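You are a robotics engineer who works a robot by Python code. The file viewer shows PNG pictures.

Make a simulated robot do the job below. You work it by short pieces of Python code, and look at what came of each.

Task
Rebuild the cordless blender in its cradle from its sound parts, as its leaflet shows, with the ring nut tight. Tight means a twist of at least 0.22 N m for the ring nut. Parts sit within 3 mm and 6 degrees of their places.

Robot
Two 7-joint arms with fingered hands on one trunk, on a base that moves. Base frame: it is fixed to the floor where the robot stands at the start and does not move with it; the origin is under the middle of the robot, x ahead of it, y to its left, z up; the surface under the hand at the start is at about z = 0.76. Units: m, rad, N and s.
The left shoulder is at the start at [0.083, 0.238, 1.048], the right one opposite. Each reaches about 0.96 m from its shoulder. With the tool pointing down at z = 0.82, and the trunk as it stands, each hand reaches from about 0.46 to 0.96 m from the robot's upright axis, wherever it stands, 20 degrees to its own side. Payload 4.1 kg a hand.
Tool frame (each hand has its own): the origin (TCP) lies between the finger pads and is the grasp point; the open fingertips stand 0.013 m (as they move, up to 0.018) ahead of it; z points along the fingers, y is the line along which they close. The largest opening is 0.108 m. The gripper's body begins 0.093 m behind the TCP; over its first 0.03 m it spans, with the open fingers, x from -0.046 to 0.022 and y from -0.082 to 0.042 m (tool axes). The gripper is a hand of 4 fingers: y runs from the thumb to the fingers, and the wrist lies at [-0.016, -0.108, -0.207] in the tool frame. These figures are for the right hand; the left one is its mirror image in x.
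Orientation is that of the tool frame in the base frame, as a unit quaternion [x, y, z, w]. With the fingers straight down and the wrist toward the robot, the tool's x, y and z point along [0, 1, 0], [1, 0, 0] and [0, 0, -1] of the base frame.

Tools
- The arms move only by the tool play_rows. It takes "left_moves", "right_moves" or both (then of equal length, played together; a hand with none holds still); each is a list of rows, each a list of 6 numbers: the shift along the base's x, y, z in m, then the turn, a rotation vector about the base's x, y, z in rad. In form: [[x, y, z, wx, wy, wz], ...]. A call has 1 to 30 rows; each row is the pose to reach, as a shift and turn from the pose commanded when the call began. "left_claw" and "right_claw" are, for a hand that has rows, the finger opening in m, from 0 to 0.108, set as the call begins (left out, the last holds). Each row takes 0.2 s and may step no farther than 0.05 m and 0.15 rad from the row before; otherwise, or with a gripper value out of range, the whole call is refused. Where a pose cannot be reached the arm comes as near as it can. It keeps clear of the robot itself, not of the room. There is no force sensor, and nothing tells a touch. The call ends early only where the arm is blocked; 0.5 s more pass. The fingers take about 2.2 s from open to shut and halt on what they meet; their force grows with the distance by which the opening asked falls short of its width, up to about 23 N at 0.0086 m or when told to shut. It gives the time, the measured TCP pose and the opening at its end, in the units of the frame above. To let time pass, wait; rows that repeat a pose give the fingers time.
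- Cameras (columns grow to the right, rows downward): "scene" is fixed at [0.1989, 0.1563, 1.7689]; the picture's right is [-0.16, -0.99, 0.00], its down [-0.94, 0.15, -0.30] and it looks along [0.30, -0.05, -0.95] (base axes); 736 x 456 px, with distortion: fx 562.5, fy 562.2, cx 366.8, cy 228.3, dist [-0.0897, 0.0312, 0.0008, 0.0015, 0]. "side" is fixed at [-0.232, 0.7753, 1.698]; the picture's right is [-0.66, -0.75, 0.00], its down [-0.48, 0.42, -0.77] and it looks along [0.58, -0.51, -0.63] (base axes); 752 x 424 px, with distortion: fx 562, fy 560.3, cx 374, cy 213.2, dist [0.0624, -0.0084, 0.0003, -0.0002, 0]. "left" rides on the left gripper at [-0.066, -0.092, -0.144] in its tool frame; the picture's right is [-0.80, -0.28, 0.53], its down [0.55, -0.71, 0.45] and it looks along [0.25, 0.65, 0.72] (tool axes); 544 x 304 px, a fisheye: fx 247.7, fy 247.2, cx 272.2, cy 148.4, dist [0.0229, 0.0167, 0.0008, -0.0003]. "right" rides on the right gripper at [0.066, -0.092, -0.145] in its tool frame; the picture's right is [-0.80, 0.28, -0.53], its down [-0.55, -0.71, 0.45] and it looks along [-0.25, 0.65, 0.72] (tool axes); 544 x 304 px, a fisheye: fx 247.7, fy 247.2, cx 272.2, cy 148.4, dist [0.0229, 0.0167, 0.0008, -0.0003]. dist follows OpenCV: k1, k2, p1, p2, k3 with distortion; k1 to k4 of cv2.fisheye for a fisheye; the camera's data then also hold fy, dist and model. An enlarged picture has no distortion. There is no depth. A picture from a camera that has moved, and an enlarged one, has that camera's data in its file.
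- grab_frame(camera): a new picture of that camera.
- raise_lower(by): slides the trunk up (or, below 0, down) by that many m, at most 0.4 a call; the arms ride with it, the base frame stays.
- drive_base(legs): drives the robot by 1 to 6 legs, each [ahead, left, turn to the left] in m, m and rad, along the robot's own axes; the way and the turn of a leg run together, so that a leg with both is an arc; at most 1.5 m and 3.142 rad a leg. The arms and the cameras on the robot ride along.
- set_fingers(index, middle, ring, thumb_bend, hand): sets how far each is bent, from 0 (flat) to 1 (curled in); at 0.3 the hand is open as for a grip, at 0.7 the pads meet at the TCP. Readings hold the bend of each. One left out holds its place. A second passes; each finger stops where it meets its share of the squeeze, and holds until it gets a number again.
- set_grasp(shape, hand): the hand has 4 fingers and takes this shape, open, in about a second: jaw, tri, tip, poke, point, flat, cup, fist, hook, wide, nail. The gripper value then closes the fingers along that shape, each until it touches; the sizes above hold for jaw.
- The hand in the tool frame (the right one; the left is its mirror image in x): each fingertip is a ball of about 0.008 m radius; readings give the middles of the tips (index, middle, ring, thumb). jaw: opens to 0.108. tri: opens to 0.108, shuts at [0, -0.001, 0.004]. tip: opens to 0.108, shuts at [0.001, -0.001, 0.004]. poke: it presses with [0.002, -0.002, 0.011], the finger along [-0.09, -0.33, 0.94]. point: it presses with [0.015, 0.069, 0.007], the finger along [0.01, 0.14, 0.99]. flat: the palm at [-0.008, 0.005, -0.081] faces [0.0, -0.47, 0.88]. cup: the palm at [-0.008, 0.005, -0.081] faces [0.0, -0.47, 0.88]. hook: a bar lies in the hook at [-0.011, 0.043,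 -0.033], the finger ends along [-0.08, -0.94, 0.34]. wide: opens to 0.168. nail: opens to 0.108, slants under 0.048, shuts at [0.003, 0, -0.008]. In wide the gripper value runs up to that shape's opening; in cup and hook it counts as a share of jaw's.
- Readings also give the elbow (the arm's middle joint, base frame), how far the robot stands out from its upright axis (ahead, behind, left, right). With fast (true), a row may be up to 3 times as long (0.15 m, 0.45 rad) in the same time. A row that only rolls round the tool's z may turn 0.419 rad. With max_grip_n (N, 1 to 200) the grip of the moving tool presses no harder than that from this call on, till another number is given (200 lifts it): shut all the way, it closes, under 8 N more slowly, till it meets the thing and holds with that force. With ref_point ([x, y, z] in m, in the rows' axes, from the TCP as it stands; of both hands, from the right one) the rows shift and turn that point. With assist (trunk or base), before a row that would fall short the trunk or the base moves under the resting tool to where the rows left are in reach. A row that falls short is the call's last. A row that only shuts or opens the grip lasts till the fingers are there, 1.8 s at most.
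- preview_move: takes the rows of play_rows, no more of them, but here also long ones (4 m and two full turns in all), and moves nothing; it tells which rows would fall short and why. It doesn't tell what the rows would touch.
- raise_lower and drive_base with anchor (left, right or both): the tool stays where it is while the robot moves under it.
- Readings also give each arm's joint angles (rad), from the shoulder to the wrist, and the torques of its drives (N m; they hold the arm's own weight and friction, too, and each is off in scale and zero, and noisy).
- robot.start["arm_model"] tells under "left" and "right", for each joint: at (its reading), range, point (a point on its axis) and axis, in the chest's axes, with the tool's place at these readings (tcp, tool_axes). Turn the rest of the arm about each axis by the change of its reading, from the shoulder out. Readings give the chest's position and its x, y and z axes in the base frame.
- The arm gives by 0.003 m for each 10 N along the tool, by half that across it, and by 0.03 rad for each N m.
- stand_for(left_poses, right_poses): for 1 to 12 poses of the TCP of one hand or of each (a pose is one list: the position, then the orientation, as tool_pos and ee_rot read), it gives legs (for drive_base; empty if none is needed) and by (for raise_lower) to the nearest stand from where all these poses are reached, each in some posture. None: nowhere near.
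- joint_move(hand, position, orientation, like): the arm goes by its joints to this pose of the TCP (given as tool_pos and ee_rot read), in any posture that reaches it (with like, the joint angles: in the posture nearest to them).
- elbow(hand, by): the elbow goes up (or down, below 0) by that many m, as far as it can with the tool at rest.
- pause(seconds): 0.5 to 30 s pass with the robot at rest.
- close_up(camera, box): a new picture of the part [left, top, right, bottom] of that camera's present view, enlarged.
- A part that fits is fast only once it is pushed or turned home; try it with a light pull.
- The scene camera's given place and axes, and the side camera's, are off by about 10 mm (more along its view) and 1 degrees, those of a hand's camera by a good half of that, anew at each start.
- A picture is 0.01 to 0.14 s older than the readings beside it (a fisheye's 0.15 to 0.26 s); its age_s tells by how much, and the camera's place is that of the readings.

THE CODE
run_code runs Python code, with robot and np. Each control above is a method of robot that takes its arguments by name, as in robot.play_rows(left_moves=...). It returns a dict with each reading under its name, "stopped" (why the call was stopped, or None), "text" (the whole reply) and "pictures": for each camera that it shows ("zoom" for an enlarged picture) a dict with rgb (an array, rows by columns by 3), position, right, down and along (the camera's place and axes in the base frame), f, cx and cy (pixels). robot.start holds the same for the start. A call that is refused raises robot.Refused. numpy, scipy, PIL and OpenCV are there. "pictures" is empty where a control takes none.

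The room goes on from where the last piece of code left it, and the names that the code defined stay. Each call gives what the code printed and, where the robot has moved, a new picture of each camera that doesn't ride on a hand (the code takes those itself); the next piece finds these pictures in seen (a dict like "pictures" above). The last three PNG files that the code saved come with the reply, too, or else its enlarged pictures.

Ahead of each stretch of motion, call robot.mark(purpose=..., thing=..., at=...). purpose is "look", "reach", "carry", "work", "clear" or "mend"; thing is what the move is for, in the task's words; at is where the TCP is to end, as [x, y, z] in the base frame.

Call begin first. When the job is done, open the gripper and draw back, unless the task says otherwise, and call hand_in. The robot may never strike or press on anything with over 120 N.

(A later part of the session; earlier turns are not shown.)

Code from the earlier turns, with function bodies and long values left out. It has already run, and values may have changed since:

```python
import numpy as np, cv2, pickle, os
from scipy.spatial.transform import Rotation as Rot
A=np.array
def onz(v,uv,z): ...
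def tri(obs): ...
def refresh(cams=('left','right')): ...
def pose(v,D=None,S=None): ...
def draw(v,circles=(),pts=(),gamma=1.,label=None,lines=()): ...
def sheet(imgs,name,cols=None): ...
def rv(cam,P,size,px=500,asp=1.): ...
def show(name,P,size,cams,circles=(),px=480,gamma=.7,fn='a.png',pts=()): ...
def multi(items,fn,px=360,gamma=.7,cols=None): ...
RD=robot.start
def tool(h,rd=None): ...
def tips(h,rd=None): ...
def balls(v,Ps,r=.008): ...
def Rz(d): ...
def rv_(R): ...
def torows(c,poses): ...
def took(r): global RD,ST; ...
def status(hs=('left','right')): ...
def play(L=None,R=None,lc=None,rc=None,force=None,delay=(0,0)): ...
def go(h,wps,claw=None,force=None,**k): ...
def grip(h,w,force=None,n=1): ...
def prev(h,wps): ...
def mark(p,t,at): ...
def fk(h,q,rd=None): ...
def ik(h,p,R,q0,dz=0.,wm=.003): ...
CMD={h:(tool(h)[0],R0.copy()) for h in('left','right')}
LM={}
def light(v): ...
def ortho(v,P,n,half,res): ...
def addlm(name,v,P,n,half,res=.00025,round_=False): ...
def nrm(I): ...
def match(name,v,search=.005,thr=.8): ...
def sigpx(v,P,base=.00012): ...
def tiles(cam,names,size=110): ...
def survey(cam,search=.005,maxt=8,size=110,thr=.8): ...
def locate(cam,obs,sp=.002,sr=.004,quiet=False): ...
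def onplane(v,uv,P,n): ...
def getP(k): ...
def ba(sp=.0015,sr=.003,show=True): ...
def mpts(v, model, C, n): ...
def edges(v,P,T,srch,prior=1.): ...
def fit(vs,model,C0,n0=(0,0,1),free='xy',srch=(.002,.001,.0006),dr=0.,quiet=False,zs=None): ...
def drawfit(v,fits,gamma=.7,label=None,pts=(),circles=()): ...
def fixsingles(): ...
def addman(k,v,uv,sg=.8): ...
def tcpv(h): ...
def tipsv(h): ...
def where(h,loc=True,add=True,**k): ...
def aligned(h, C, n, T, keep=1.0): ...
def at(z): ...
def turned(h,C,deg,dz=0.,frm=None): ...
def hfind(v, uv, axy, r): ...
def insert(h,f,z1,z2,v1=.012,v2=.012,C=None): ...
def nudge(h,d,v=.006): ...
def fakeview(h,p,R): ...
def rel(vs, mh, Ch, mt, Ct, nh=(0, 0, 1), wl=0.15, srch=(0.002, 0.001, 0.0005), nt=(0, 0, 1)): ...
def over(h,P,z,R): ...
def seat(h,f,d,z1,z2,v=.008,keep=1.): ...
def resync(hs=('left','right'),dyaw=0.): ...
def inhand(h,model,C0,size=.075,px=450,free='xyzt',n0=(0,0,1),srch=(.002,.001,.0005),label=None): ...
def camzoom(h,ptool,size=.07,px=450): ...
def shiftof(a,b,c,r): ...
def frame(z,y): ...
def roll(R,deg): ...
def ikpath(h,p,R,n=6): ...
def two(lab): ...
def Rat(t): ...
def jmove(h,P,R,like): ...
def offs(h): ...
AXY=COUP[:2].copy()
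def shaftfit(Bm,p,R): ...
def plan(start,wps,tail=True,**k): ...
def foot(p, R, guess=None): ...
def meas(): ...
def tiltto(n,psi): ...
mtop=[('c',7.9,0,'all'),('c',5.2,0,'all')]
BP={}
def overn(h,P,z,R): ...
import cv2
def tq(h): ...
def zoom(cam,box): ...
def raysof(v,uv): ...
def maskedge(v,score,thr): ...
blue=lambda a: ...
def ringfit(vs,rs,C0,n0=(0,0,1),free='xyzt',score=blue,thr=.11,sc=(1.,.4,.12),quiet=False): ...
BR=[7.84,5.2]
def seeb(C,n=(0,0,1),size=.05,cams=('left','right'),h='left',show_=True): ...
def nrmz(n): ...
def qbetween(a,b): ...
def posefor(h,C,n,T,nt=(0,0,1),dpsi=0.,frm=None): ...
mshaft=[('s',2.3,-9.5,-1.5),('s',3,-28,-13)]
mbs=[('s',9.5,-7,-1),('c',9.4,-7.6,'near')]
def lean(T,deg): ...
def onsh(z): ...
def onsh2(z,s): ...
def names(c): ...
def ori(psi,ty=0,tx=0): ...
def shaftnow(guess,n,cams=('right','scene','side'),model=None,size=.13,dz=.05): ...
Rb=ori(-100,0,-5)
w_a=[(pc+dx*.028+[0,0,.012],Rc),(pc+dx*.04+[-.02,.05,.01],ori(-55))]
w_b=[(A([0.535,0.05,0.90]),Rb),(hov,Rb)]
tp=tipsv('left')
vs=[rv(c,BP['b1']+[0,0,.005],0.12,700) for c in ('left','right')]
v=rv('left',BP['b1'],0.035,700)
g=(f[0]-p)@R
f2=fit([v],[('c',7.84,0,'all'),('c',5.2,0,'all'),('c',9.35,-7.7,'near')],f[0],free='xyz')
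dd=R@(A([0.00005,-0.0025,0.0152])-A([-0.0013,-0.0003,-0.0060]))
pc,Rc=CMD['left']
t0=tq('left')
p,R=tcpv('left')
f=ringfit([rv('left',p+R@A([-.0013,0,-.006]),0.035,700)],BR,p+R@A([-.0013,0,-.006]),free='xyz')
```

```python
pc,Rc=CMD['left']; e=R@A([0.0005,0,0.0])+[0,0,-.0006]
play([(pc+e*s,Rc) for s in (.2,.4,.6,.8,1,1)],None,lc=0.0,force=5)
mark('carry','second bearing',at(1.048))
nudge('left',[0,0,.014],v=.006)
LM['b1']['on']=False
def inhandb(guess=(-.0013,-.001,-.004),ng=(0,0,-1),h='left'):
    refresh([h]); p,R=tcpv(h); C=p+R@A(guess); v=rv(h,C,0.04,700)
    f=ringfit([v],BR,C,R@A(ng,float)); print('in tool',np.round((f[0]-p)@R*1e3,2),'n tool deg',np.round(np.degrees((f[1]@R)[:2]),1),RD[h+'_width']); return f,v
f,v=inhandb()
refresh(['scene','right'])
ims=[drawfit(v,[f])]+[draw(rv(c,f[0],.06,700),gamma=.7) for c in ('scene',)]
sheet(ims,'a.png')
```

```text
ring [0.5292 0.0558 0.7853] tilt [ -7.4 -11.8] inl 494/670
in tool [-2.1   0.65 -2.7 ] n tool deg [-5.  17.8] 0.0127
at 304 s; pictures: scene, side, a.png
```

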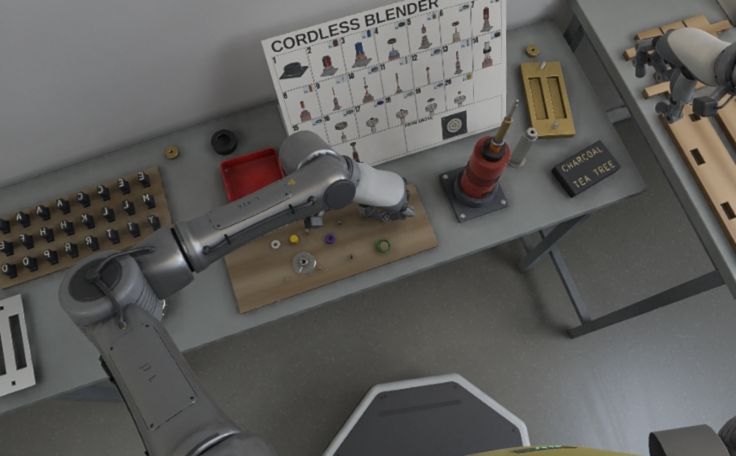

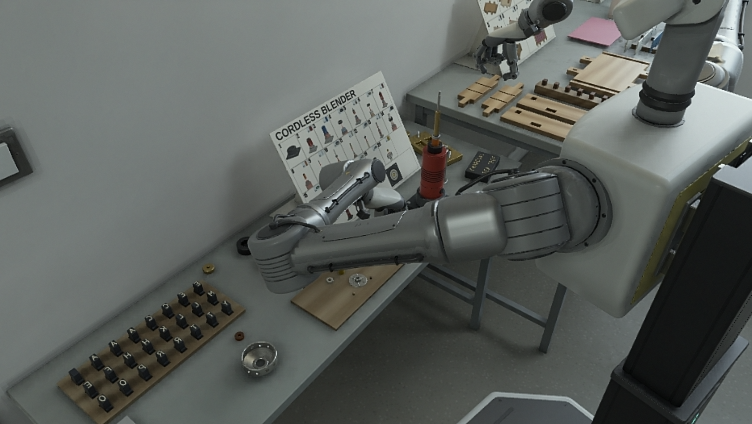

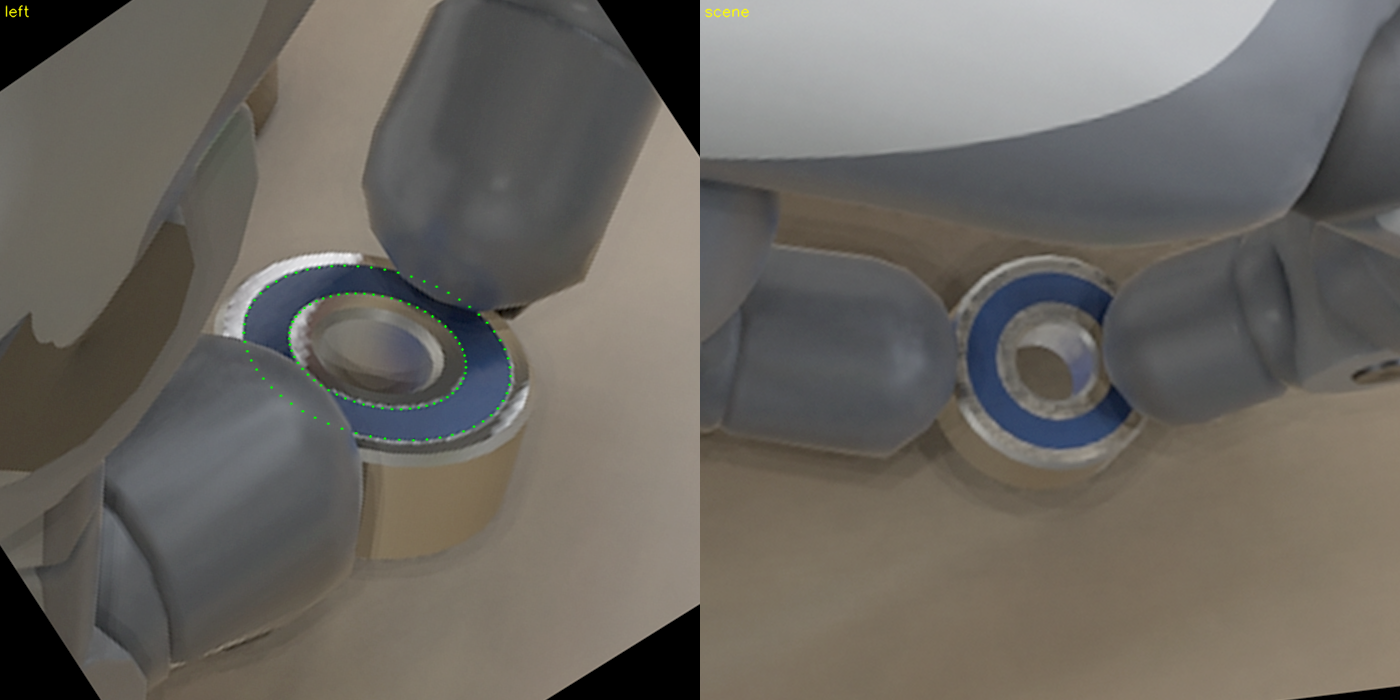

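```python
took(robot.pause(seconds=1.5))
f,v=inhandb((-.0021,.00065,-.0027),(-.087,.306,-.95))
refresh(['right','scene','side']); where('right')
vt=[rv(c,at(1.085),0.06,450) for c in ('right','scene','side')]
sheet([draw(v,pts=[at(1.0925)]) for v in vt],'a.png',cols=3)
```

```text
ring [0.5291 0.0557 0.7852] tilt [ -7.5 -11.9] inl 500/678
in tool [-2.1   0.67 -2.72] n tool deg [-5.1 17.9] 0.0127
locate ('right', 130) n 28 in 28 med 0.26 corr mm [ 0.3 -0.6  0.8] deg [0.07 0.04 0.08] sd mm [0.51 0.23 0.36]
right vis [ 0.5745 -0.3281  1.0589] vis-cmd [-1.4  1.8 -1.5] [ 0.01  0.24 -0.62] read-cmd [-1.9  2.  -1.2] [-0.03  0.32 -0.65] w 0.0458
at 305 s; pictures: scene, side, a.png
```

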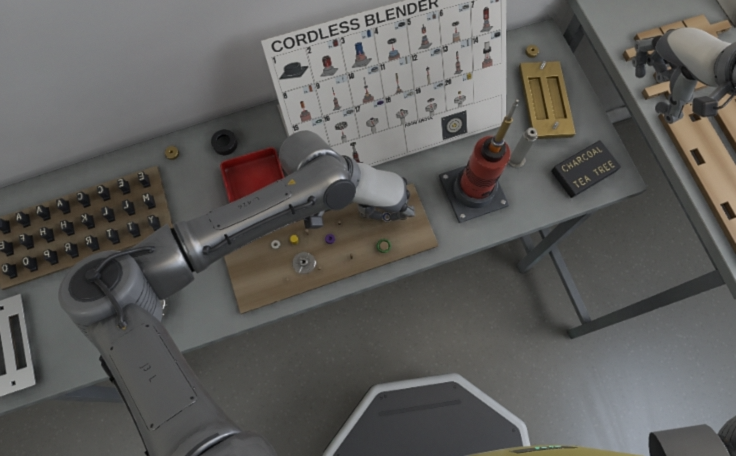

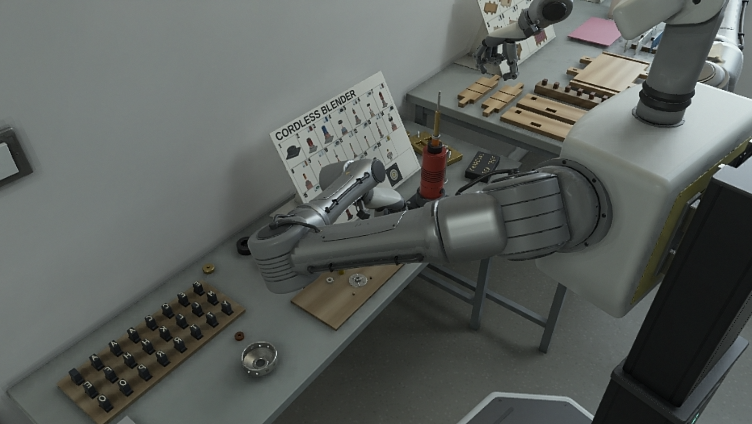

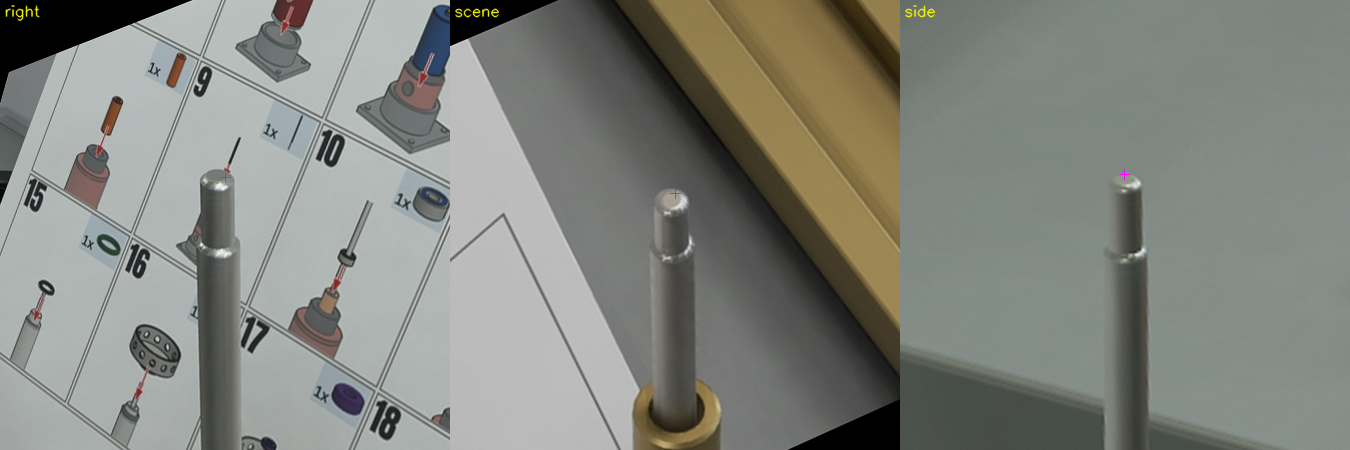

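```python
T_=tri([(vt[0],(217,177)),(vt[1],(222,199)),(vt[2],(225,180))]); print(T_)
g,_=shaftnow(T_[0],(0,0,1),model=[('s',2.3,-9.5,-1.5),('s',3,-48,-13),('s',6,-115,-56)])
TIP,NS=g[0],g[1]
p,R=tcpv('left'); INH=((f[0]-p)@R,f[1]@R)
pc,Rc=CMD['left']; Cb=pc+offs('left')+Rc@INH[0]; nb=Rc@INH[1]
W=posefor('left',Cb,nb,TIP+NS*.018,NS,dpsi=52)
wps=[(pc+[0,0,.07],Rc),(A([0.540,-0.015,1.09]),W[1]),(W[0]+[-.004,.025,.022],W[1]),(W[0]+[0,0,.012],W[1]),W]
prev('left',wps)
go('left',wps,v=.032,w=.1,blend=.03)
refresh(['left','right','scene','side']); where('left')
f,vs=seeb(TIP+NS*.018,NS,size=.06,show_=False)
vs3=vs+[rv('side',TIP+[0,0,.004],0.06,600)]
fsh=fit(vs3,mshaft,TIP,NS,free='xy',srch=(.002,.001,.0005))
print('bottom',f[0]-f[1]*.008,'tip',fsh[0],RD['left_width'])
sheet([drawfit(v,[f,fsh,(f[0],f[1],mbs)],pts=[fsh[0],f[0]-f[1]*.008]) for v in vs3],'c.png',cols=3)
```

```text
(array([ 0.5665, -0.1174,  1.0923]), [3.7637692623019504e-05, 0.00014014576069642956, 0.0001322006776903693])
fit [ 0.5665 -0.117   1.0923] tilt deg [-0.28  0.7 ] ['right 91%', 'scene 89%', 'side 76%'] 
every row is in reach
left fingertips at the last pose, as now bent (base frame): [[0.574, -0.123, 1.118], [0.564, -0.089, 1.16], [0.574, -0.072, 1.165], [0.556, -0.103, 1.111]]
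locate ('left', 131) n 14 in 14 med 0.30 corr mm [-0.5 -1.1 -0.9] deg [-0.04 -0.02  0.09] sd mm [0.78 0.49 0.43]
left vis [ 0.5677 -0.1155  1.1074] vis-cmd [-1.1  0.1 -0.6] [ 0.17 -0.07 -0.58] read-cmd [-1.3 -0.5 -1.1] [ 0.07 -0.03 -0.8 ] w 0.0099
ring [ 0.5661 -0.1167  1.1089] tilt [-4.9  2.4] inl 323/932
in tool [-2.14  0.31 -1.26] n tool deg [-7.3 13.6]
fit [ 0.5666 -0.1172  1.0923] tilt deg [-0.28  0.7 ] ['left 72%', 'right 66%', 'side 21%'] 
bottom [ 0.5668 -0.1171  1.1009] tip [ 0.5666 -0.1172  1.0923] 0.0099
at 309 s; pictures: scene, side, c.png
```

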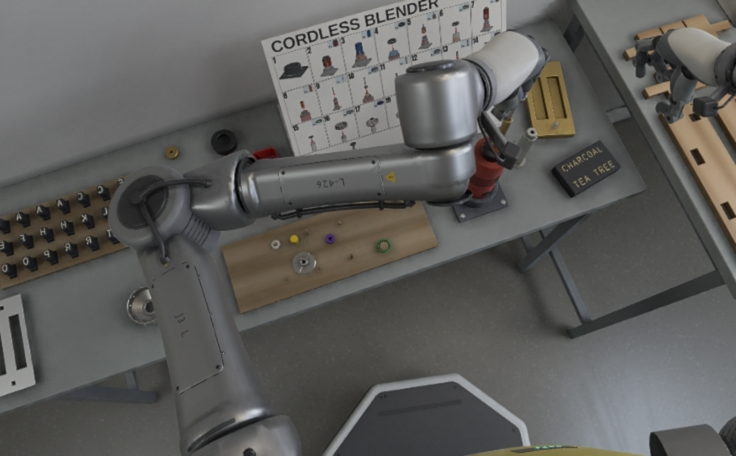

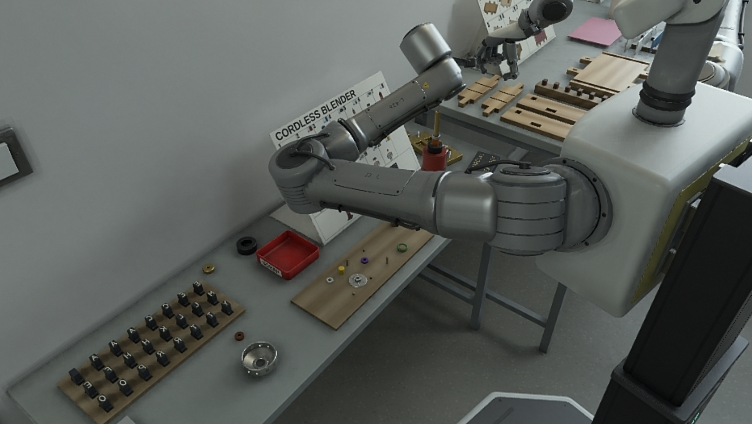

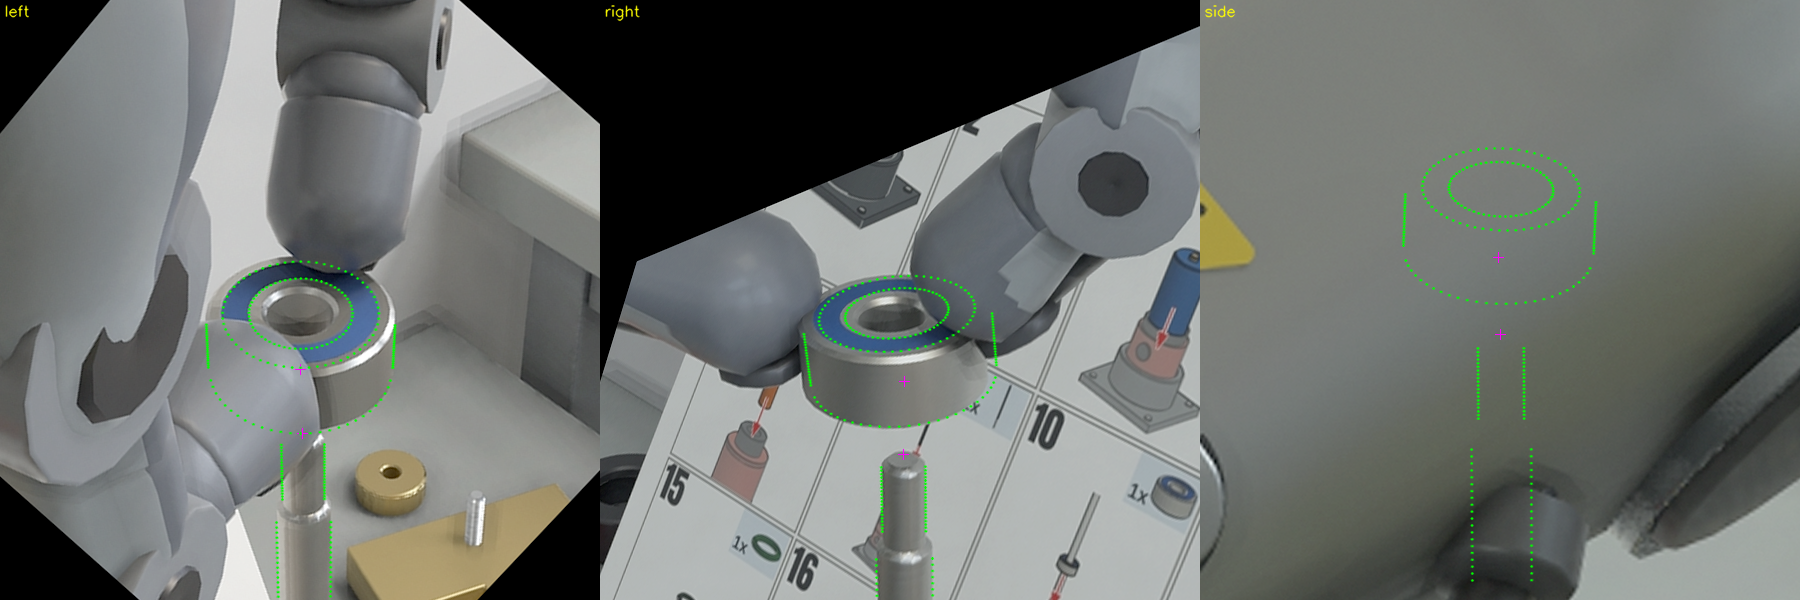

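```python
vs=[rv(c,TIP+[0,0,.010],0.04,700) for c in ('left','right')]
p,R=tcpv('left')
out=[]
for thr in (.11,.15,.19):
    f=ringfit(vs,BR,p+R@INH[0],R@INH[1],thr=thr,sc=(.6,.3,.1)); print(thr,np.round((f[0]-p)@R*1e3,2),np.round(np.degrees((f[1]@R)[:2]),1),'bottom',f[0]-f[1]*.008); out.append(f)
f=out[1]
sheet([drawfit(v,[f,fsh,(f[0],f[1],mbs)],pts=[fsh[0],f[0]-f[1]*.008]) for v in vs],'a.png',cols=2)
```

```text
ring [ 0.5659 -0.1167  1.1092] tilt [-4.8 -0.2] inl 499/1266
0.11 [-2.37  0.22 -1.57] [-9.  15.5] bottom [ 0.5665 -0.1167  1.1012]
ring [ 0.5661 -0.1167  1.1092] tilt [-2.9 -0.3] inl 503/1213
0.15 [-2.21  0.41 -1.53] [-7.6 16.8] bottom [ 0.5665 -0.1167  1.1012]
ring [ 0.5661 -0.1168  1.1092] tilt [-3.3 -0.1] inl 469/1196
0.19 [-2.19  0.44 -1.54] [-7.7 16.4] bottom [ 0.5666 -0.1167  1.1012]
at 309 s; pictures: a.png
```

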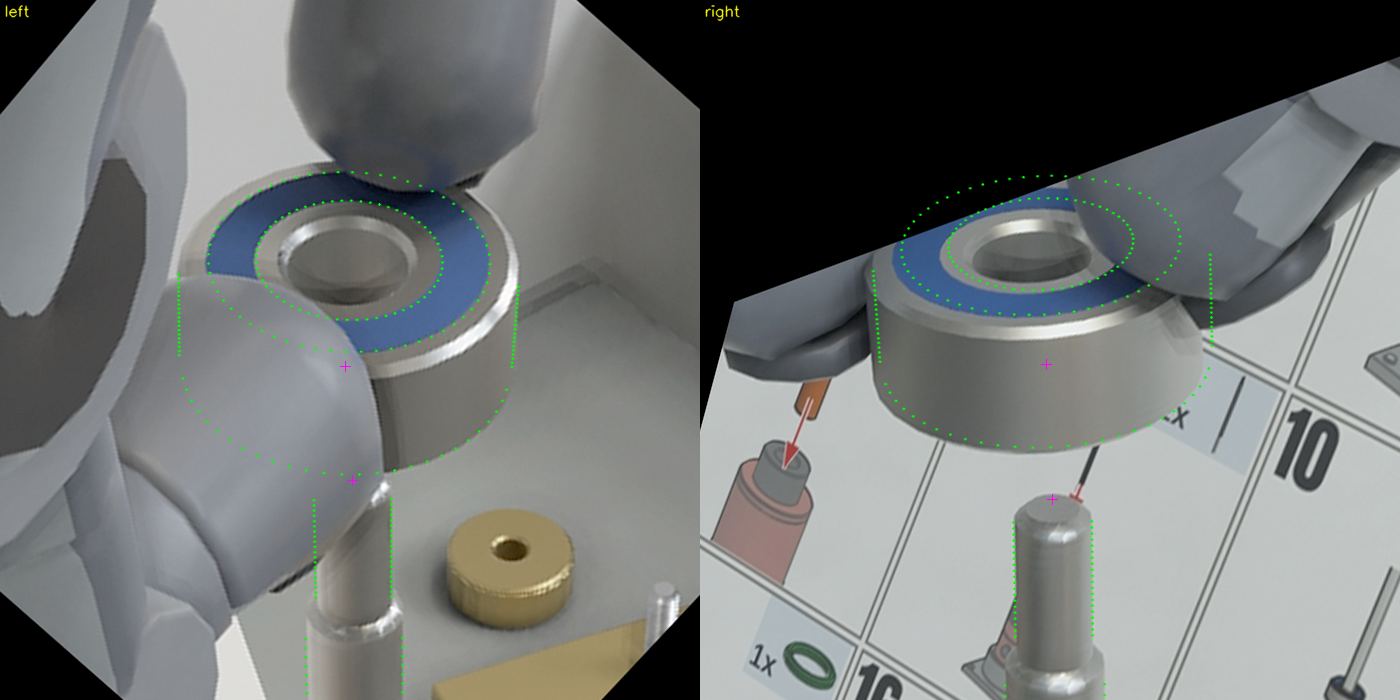

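```python
M=[]
for v in vs:
    e=nrmz((TIP-pose(v)[0])*[1,1,0]); M.append([e[1],-e[0]])
d=np.linalg.solve(A(M),A([-.00043,-.00089])); print(M,d)
Bc=A([TIP[0]+d[0],TIP[1]+d[1],1.1011])
w1=posefor('left',Bc,f[1],TIP+NS*.003,NS); w2=posefor('left',Bc,f[1],TIP-NS*.024,NS)
t0=tq('left'); go('left',[w1,w2],v=.005,blend=.001); print('dtq',np.round(tq('left')-t0,2))
refresh(['left','right']); where('left')
f,vs=seeb(TIP-NS*.016,NS,size=.08); print(RD['left_width'])
```

```text
[[np.float64(-0.4591087582796934), np.float64(-0.8883800696047148)], [np.float64(0.8501090883024701), np.float64(-0.5266066254668119)]] [-0.0006  0.0008]
dtq [-0.18 -0.54 -0.77  0.05  0.05  0.08  0.02]
locate ('left', 132) n 17 in 17 med 0.37 corr mm [ 0.2 -0.6 -0.7] deg [-0.04  0.01  0.07] sd mm [0.59 0.41 0.36]
left vis [ 0.5686 -0.1153  1.0736] vis-cmd [-1.3  1.2 -1.5] [-0.11 -0.59 -0.61] read-cmd [-1.4  1.5 -1.3] [-0.13 -0.36 -0.79] w 0.0099
ring [ 0.5669 -0.1164  1.0756] tilt [-0.2  3. ] inl 251/508
in tool [-2.27  0.32 -1.75] n tool deg [-5.9 15.7]
0.0099
at 312 s; pictures: scene, side, a.png
```

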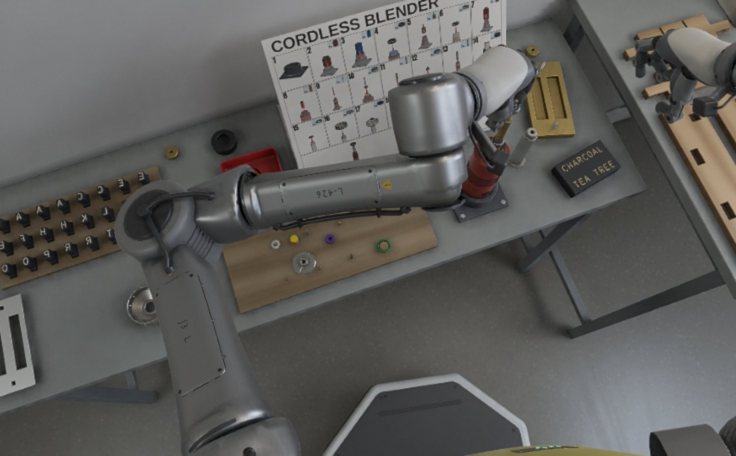

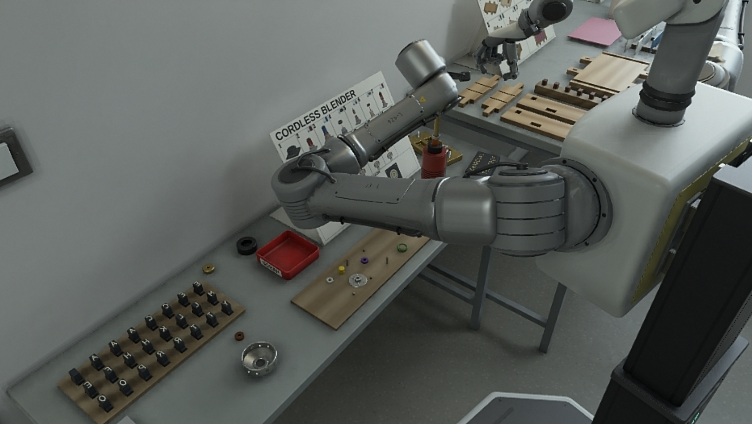

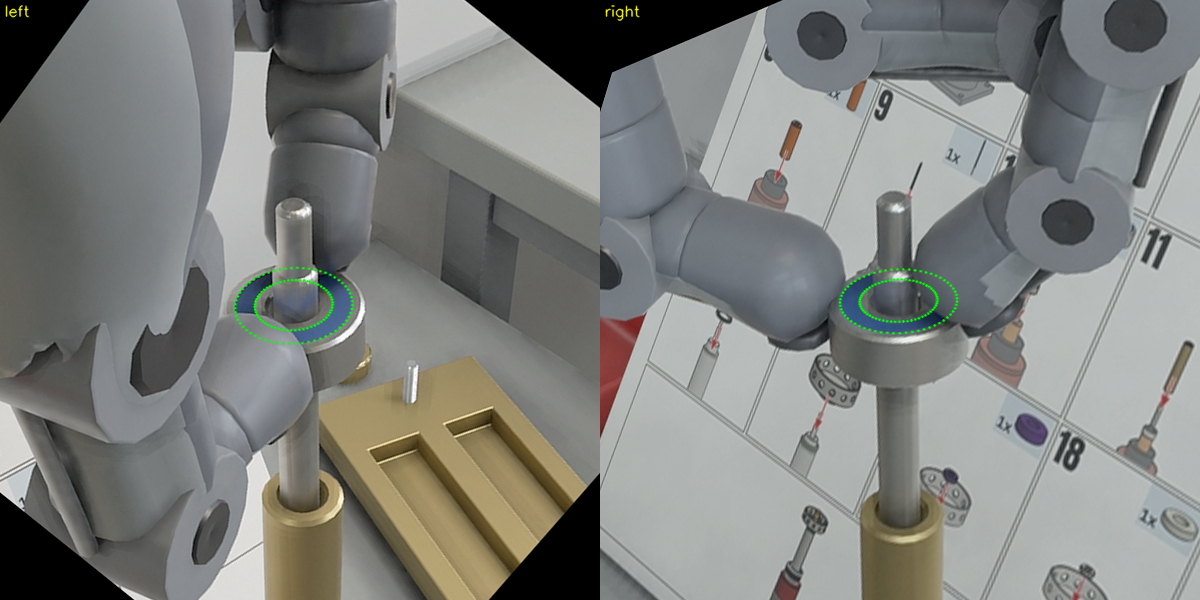

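```python
pc,Rc=CMD['left']; Cm=f[0]-f[1]*.004
def lean2(T,deg):
    Q=Rot.from_rotvec(Rc[:,1]*np.radians(deg)).as_matrix(); return A(T)+Q@(pc-Cm),Q@Rc
w=lean2(A([0.5668,-0.1177,1.0455]),-5); print(w[1].T@A([0,0,1.]))
t0=tq('left'); go('left',[w],v=.008); print('dtq',np.round(tq('left')-t0,2))
refresh(['left','right','scene','side']); where('left')
f,vs=seeb(A([0.5668,-0.1177,1.0495]),NS,size=.1,show_=False); print(RD['left_width'])
NP=getP('nut'); print(NP)
ims=[drawfit(v,[f]) for v in vs]
for c,P,s in [('right',[.620,-.215,.82],.16),('scene',[.620,-.215,.82],.16),('scene',NP-[0,0,.008],.08),('side',NP-[0,0,.008],.08)]:
    v=rv(c,P,s,600)
    if v is not None: ims.append(draw(v,gamma=.6))
sheet(ims,'a.png',cols=3)
```

```text
[-0.2204  0.3054 -0.9264]
dtq [ 0.91 -0.16 -0.12  0.51  0.07  0.09 -0.01]
locate ('left', 133) n 17 in 17 med 0.48 corr mm [-0.3  0.3 -0.1] deg [ 0.03 -0.1   0.07] sd mm [0.55 0.36 0.35]
left vis [ 0.5691 -0.1168  1.0482] vis-cmd [-0.8  0.7 -0.5] [-0.03 -0.37 -0.34] read-cmd [-0.   0.5  0.3] [-0.13 -0.55 -0.41] w 0.01
ring [ 0.5667 -0.1178  1.0508] tilt [-22.6   0.3] inl 75/581
in tool [-2.97 -0.12 -2.12] n tool deg [-28.2   1.4]
0.01
[0.7314 0.3468 0.7796]
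at 314 s; pictures: scene, side, a.png
```

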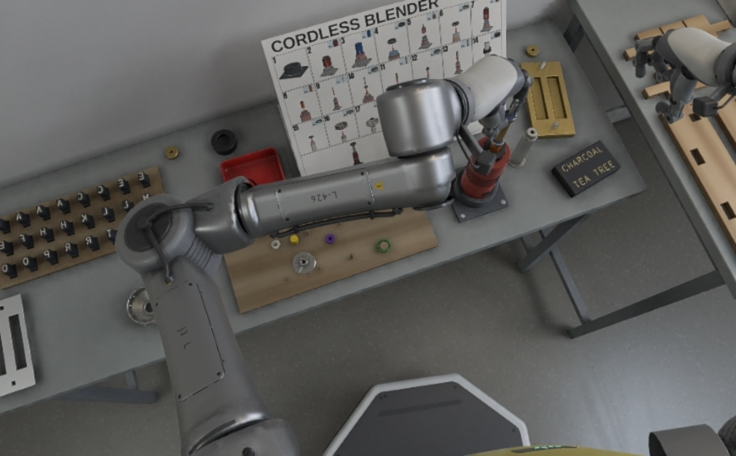

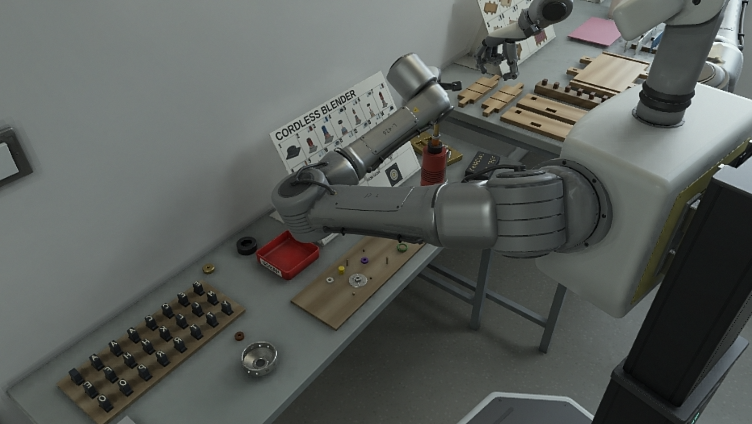

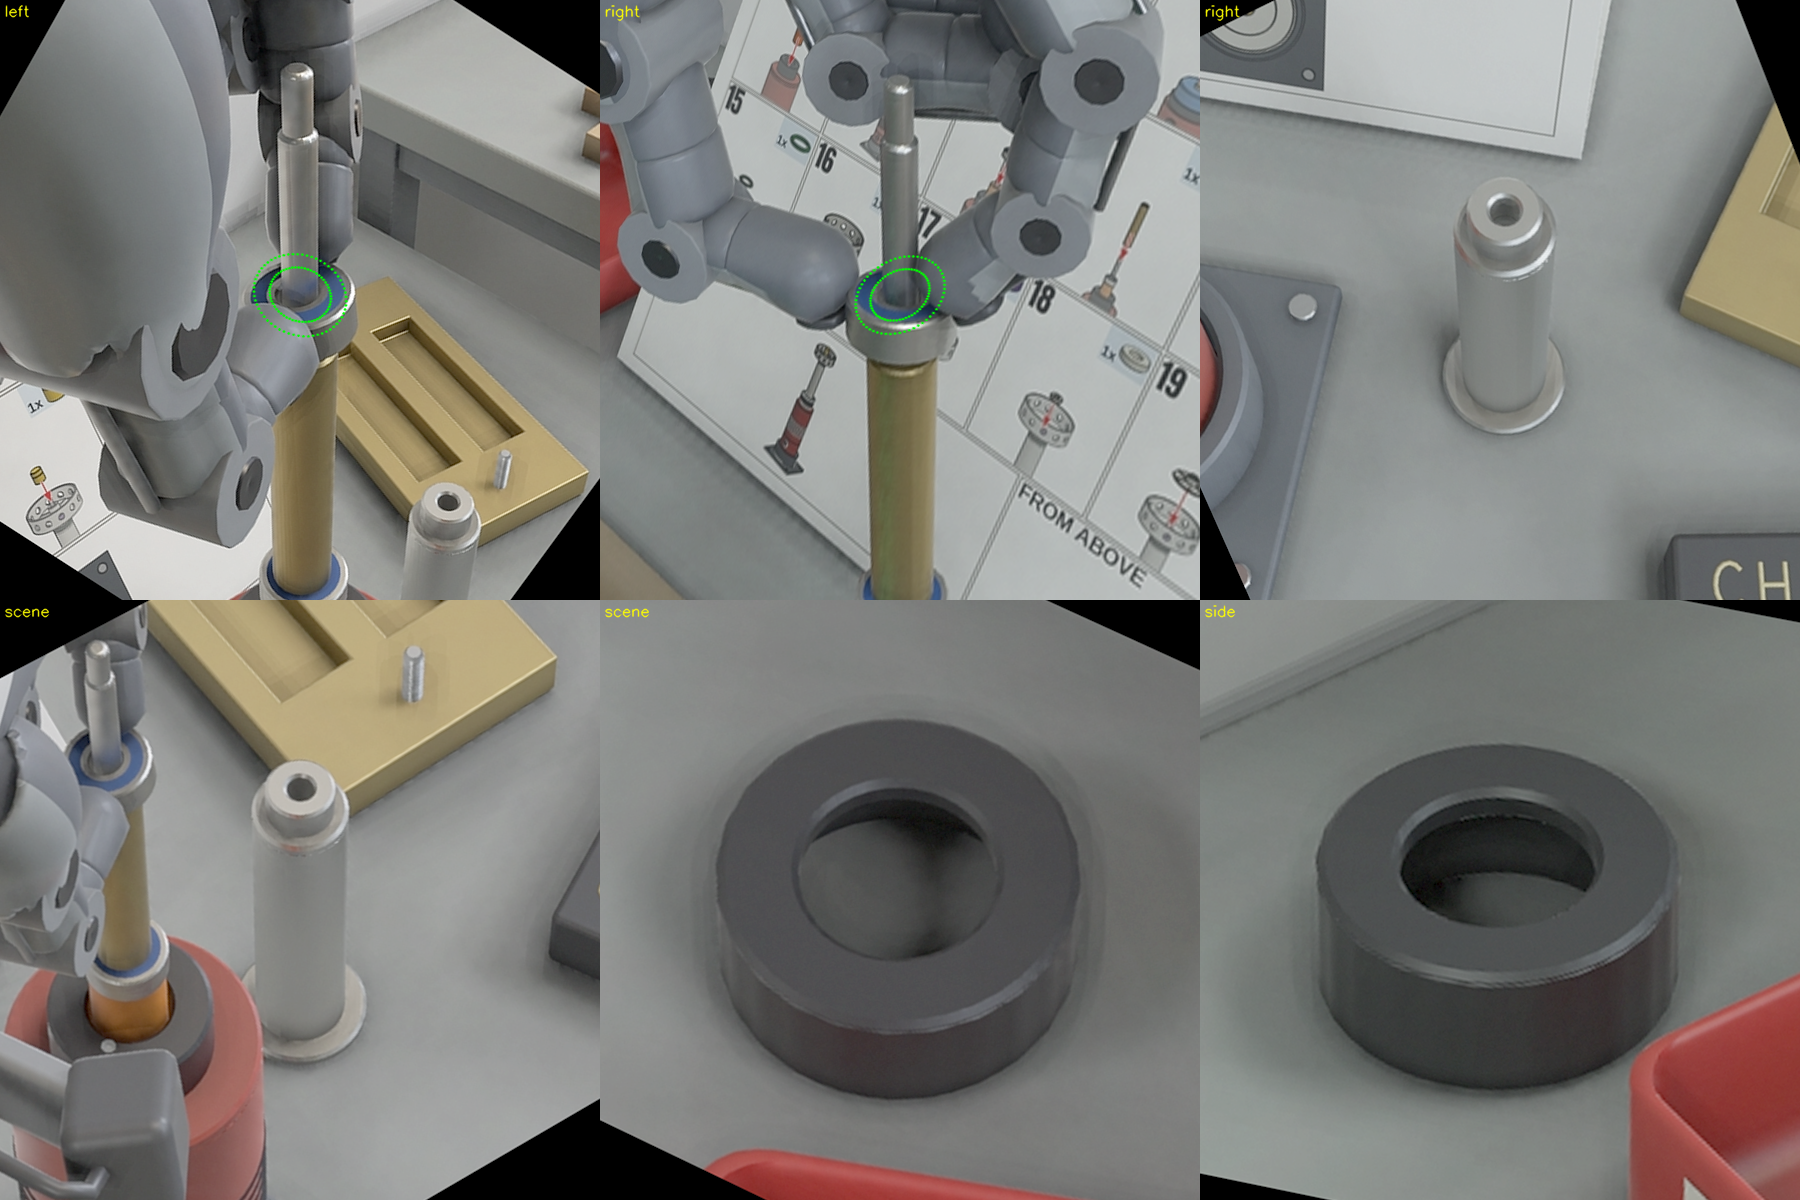

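```python
vs=[rv(c,[.620,-.215,.82],.14,800) for c in ('right','scene','left')]
top=fit(vs,[('c',8.6,0,'far'),('c',4.0,0,'all')],A([.620,-.215,.8775]),free='xyz',dr=.5,srch=(.003,.0015,.0006))
sh=fit(vs,[('c',12.3,0,'near')],top[0]-[0,0,.011],free='z',dr=.3,srch=(.003,.0015,.0006))
fl=fit(vs[:2],[('c',18,0,'near')],A([top[0][0],top[0][1],.7598]),free='xy',dr=.5)
bd=fit(vs,[('s',12.5,10,50),('s',12.5,55,100)],A([top[0][0],top[0][1],.7598]),free='xy',dr=.5)
ims=[drawfit(v,[top,sh,fl,bd]) for v in vs]
vn=[rv(c,NP-[0,0,.008],.08,800) for c in ('scene','side')]
nt=fit(vn,[('c',23.6,0,'far'),('c',14,0,'all')],NP,free='xyz',dr=.5)
nb=fit(vn,[('c',23.7,0,'near')],A([nt[0][0],nt[0][1],.76]),free='z',dr=.2)
ns_=fit(vn,[('s',24,2,17)],nb[0],free='xy',dr=.5)
ims+=[drawfit(v,[nt,nb,ns_],gamma=.5) for v in vn]
sheet([cv2.resize(i,(600,600)) for i in ims],'a.png',cols=3)
```

```text
fit [ 0.6207 -0.2159  0.8733] tilt deg [ 0. -0.] ['right 67%', 'scene 91%', 'left 91%'] r [8.92 3.55]
fit [ 0.6207 -0.2159  0.8632] tilt deg [ 0. -0.] ['right 92%', 'scene 81%', 'left 74%'] r [12.49]
fit [ 0.6209 -0.2163  0.7598] tilt deg [ 0. -0.] ['right 74%', 'scene 77%'] r [18.]
fit [ 0.6209 -0.2157  0.7598] tilt deg [-0. -0.] ['right 86%', 'scene 81%', 'left 73%'] r [12.34 12.38]
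fit [0.7315 0.3471 0.7783] tilt deg [-0.  0.] ['scene 87%', 'side 90%'] r [23.93 13.11]
fit [0.7315 0.3471 0.7593] tilt deg [-0.  0.] ['scene 100%', 'side 100%'] r [23.91]
fit [0.7312 0.3471 0.7593] tilt deg [-0. -0.] ['scene 50%', 'side 100%'] r [23.95]
at 314 s; pictures: a.png
```

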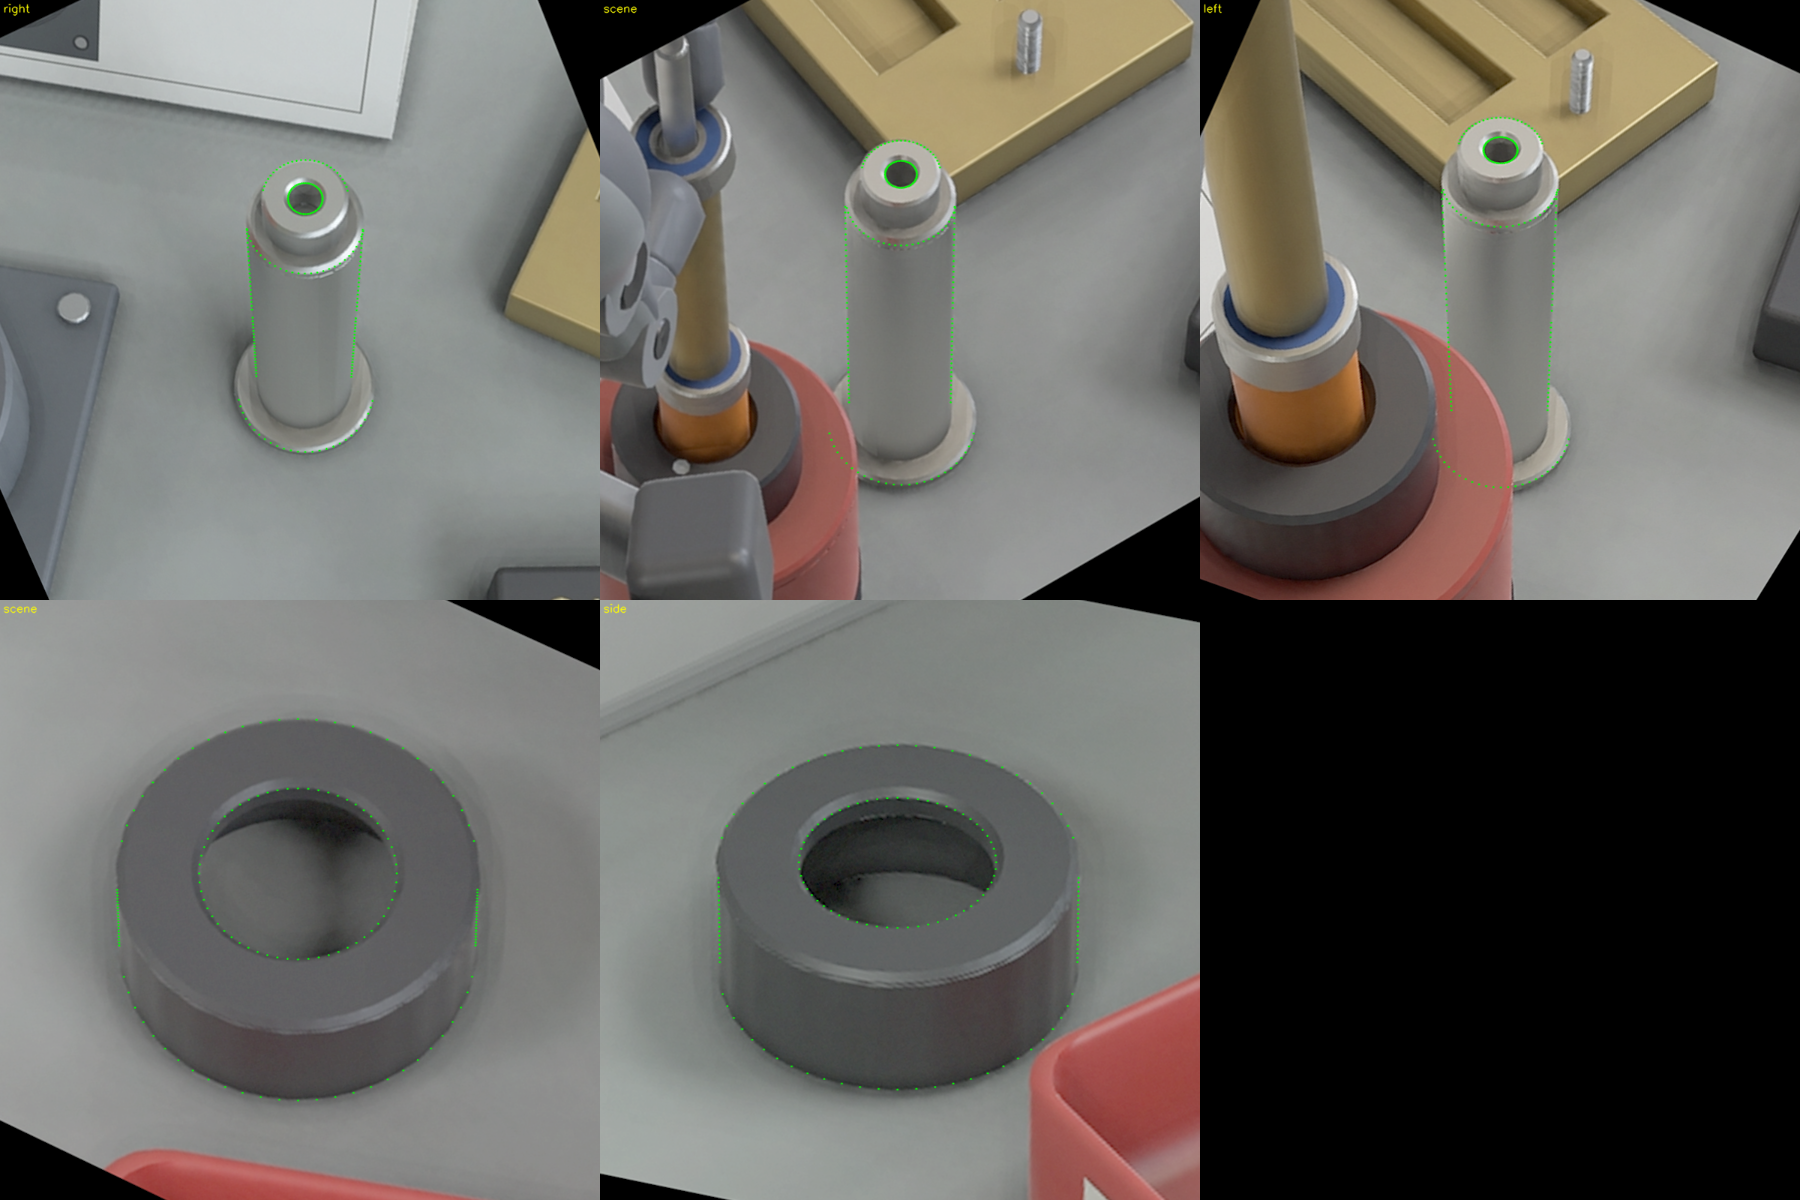

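```python
TUBE=A([0.6208,-0.2158,0.7598]); NUT=A([0.7314,0.3471,0.7595])
vv={c:rv(c,[0.72,0.32,0.77],0.3,800) for c in ('scene','side')}
sheet([draw(vv[c],gamma=.8) for c in vv],'a.png',cols=2)
```

```text
at 314 s; pictures: a.png
```

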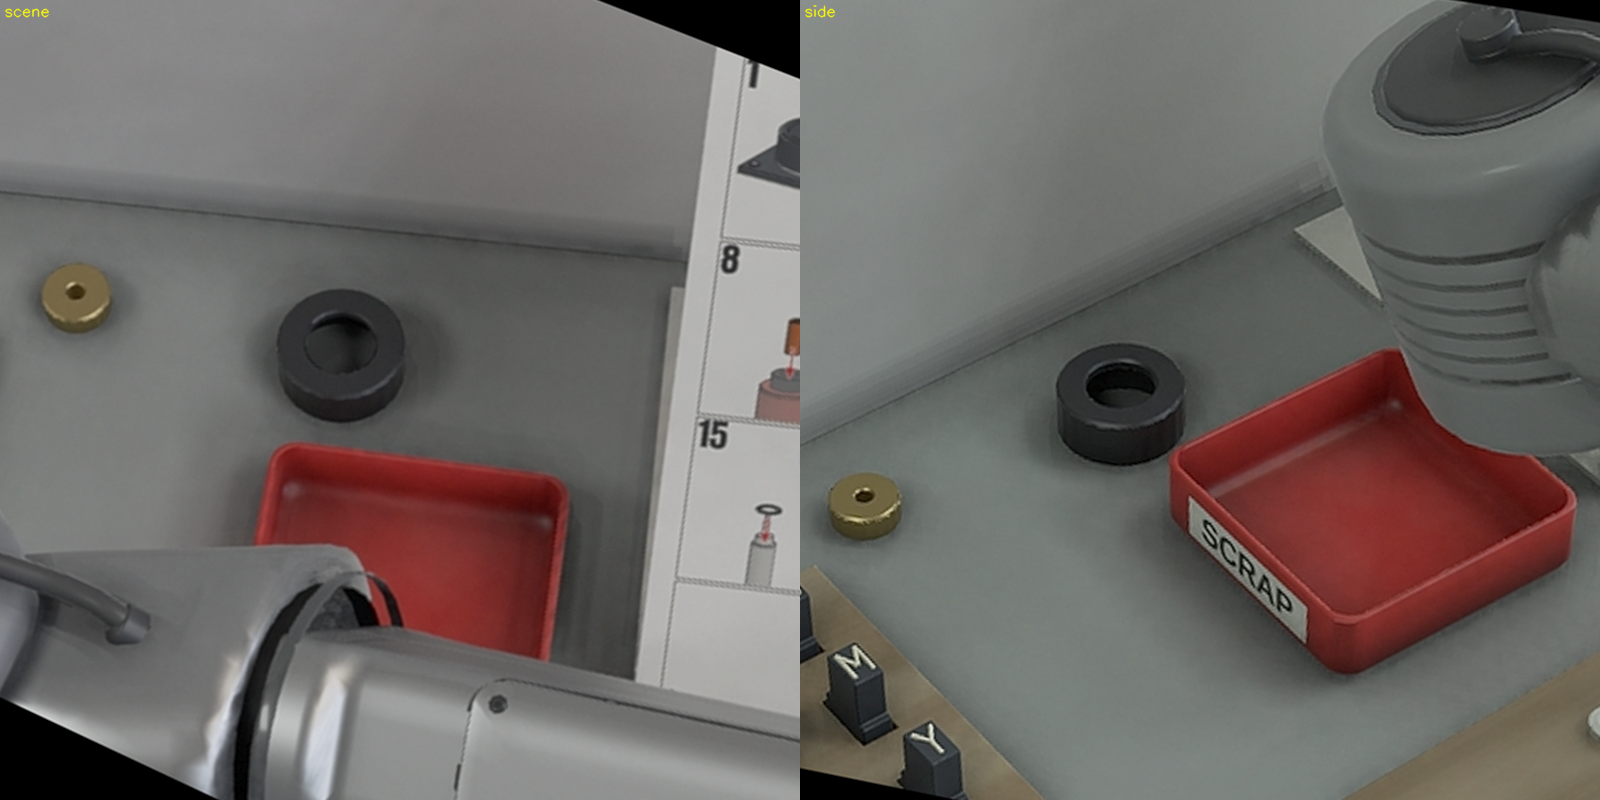

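```python
e1=onz(vv['scene'],(0,192),.7595); e2=onz(vv['scene'],(680,261),.7595); print(e1,e2)
u=nrmz(e1-e2); nw=A([u[1],-u[0],0]); print('along',u,'normal',nw,'nut to edge',(e1-NUT)@nw, 'stack to edge',(e1-at(.76))@nw)
for a,b in [((290,443),(375,447)),((560,478),(590,349))]:
    t=tri([(vv['scene'],a),(vv['side'],b)]); print(t,'rel',(t[0]-NUT)@u,(t[0]-NUT)@nw)
t=tri([(vv['scene'],(75,291)),(vv['side'],(64,495))]); print('knob',t,(t[0]-NUT)@u,(t[0]-NUT)@nw)
print(onz(vv['scene'],(670,288),.762), (onz(vv['scene'],(670,288),.762)-NUT)@u)
```

```text
[0.7649 0.5007 0.7595] [0.8183 0.2376 0.7595]
along [-0.1991  0.98    0.    ] normal [0.98   0.1991 0.    ] nut to edge 0.06338760868552204 stack to edge 0.31693796727777773
(array([0.68  , 0.3489, 0.7898]), [0.00024205267855876184, 0.00024205267855875707]) rel 0.01198762486358931 -0.04998955505289973
(array([0.6986, 0.2514, 0.7861]), [0.0002372000190057525, 0.00023720001900598054]) rel -0.0872767899720057 -0.05119604755210787
knob (array([0.7262, 0.4529, 0.7696]), [7.10175948529288e-05, 7.101759485294038e-05]) 0.10468813539506856 0.015973603175901074
[0.8038 0.2378 0.762 ] -0.1215645527770791
at 314 s; pictures: none, as the robot has not moved
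```

```python
print([ (j['range']) for j in robot.start['arm_model']['left']['joints']] if 'joints' in robot.start['arm_model']['left'] else robot.start['arm_model']['left'].keys())
for psi in (50,65,80):
    Rn_=ori(psi,-17,-2); print(psi,ikpath('left',NUT+[0,0,.018],Rn_,n=12))
for psi in (60,30,0,-40,-80,-110):
    print('stack',psi,ikpath('left',at(0.95),ori(psi,-28,0),n=12))
for psi,z,xy in [(15,.855,TUBE),(15,1.2,TUBE),(10,1.2,AXY),(-10,1.2,AXY),(-10,1.04,AXY),(-30,1.2,AXY)]:
    print('right',psi,z,ikpath('right',A([xy[0],xy[1],z]),ori(psi),n=10))
print(RD['left_joint angles'],RD['right_joint angles'])
```

```text
dict_keys(['at', 'range', 'point', 'axis', 'slides', 'tcp', 'tool_axes'])
50 (array([ 0.5406,  0.6353, -0.6513,  1.472 ,  0.1444, -1.2648,  1.6817]), (np.float64(4.9501085668784225e-06), np.float64(0.3780253540684537)))
65 (array([ 0.5249,  0.3762, -0.3891,  1.3579, -0.1392, -1.4336,  1.6666]), (np.float64(1.4370288173185059e-05), np.float64(0.367599347342463)))
80 (array([ 0.5892,  0.0819, -0.0228,  1.1763, -0.5478, -1.459 ,  1.6422]), (np.float64(5.6453653334131265e-05), np.float64(0.358822819435483)))
stack 60 (array([ 1.3797,  0.2046, -1.4608,  1.848 ,  0.7562, -2.0071,  3.002 ]), (np.float64(0.012437793172577259), np.float64(4.440892098500626e-16)))
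stack 30 (array([ 1.2543,  0.3685, -1.4327,  2.0265,  0.4718, -1.7394,  2.5361]), (np.float64(3.6990045828230794e-05), np.float64(0.26769128136986575)))
stack 0 (array([ 1.0853,  0.4938, -1.2624,  2.0521,  0.4483, -1.3344,  1.9254]), (np.float64(4.712481135847043e-06), np.float64(0.4186610006169995)))
stack -40 (array([ 1.1141,  0.5742, -1.1415,  1.8958,  1.0692, -0.8977,  0.984 ]), (np.float64(2.6826187435552367e-06), np.float64(0.43931454062372577)))
stack -80 (array([ 1.2054,  0.3944, -0.9668,  1.4476,  1.788 , -1.213 , -0.118 ]), (np.float64(2.1881197399823282e-06), np.float64(0.45644033049628474)))
stack -110 (array([ 1.426 ,  0.1954, -1.099 ,  0.9503,  2.1129, -1.5495, -0.7595]), (np.float64(1.4743649374874158e-05), np.float64(0.45762594874558293)))
right 15 0.855 (array([ 1.3511,  1.1125, -1.631 ,  1.7641, -2.191 ,  0.7023, -2.0971]), (np.float64(2.3597664656548493e-05), np.float64(0.49142960209702213)))
right 15 1.2 (array([ 1.7356,  1.3081, -1.3188,  1.6948, -1.5359,  1.1841, -2.5755]), (np.float64(2.6667480556826676e-05), np.float64(0.4264926425615716)))
right 10 1.2 (array([ 1.973 ,  1.164 , -1.4879,  1.8601, -1.5868,  1.2175, -2.1373]), (np.float64(2.1182261253298324e-05), np.float64(0.4972232249910671)))
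right -10 1.2 (array([ 2.1124,  1.0754, -1.6302,  1.8474, -1.6107,  1.35  , -1.7524]), (np.float64(1.6688428736728276e-05), np.float64(0.5374690808705664)))
right -10 1.04 (array([ 1.8475,  0.9821, -1.6627,  1.9906, -1.9354,  1.2708, -1.4726]), (np.float64(1.5377157101887094e-05), np.float64(0.4766850986608193)))
right -30 1.2 (array([ 2.2264,  0.9627, -1.7772,  1.7822, -1.5417,  1.4659, -1.4356]), (np.float64(1.3024713629404894e-05), np.float64(0.5264308488947134)))
[1.094, 0.581, -1.0, 2.1, 0.763, -1.019, 0.923] [1.442, 1.59, -1.375, 1.93, -1.686, 0.908, -2.545]
at 314 s; pictures: none, as the robot has not moved
```

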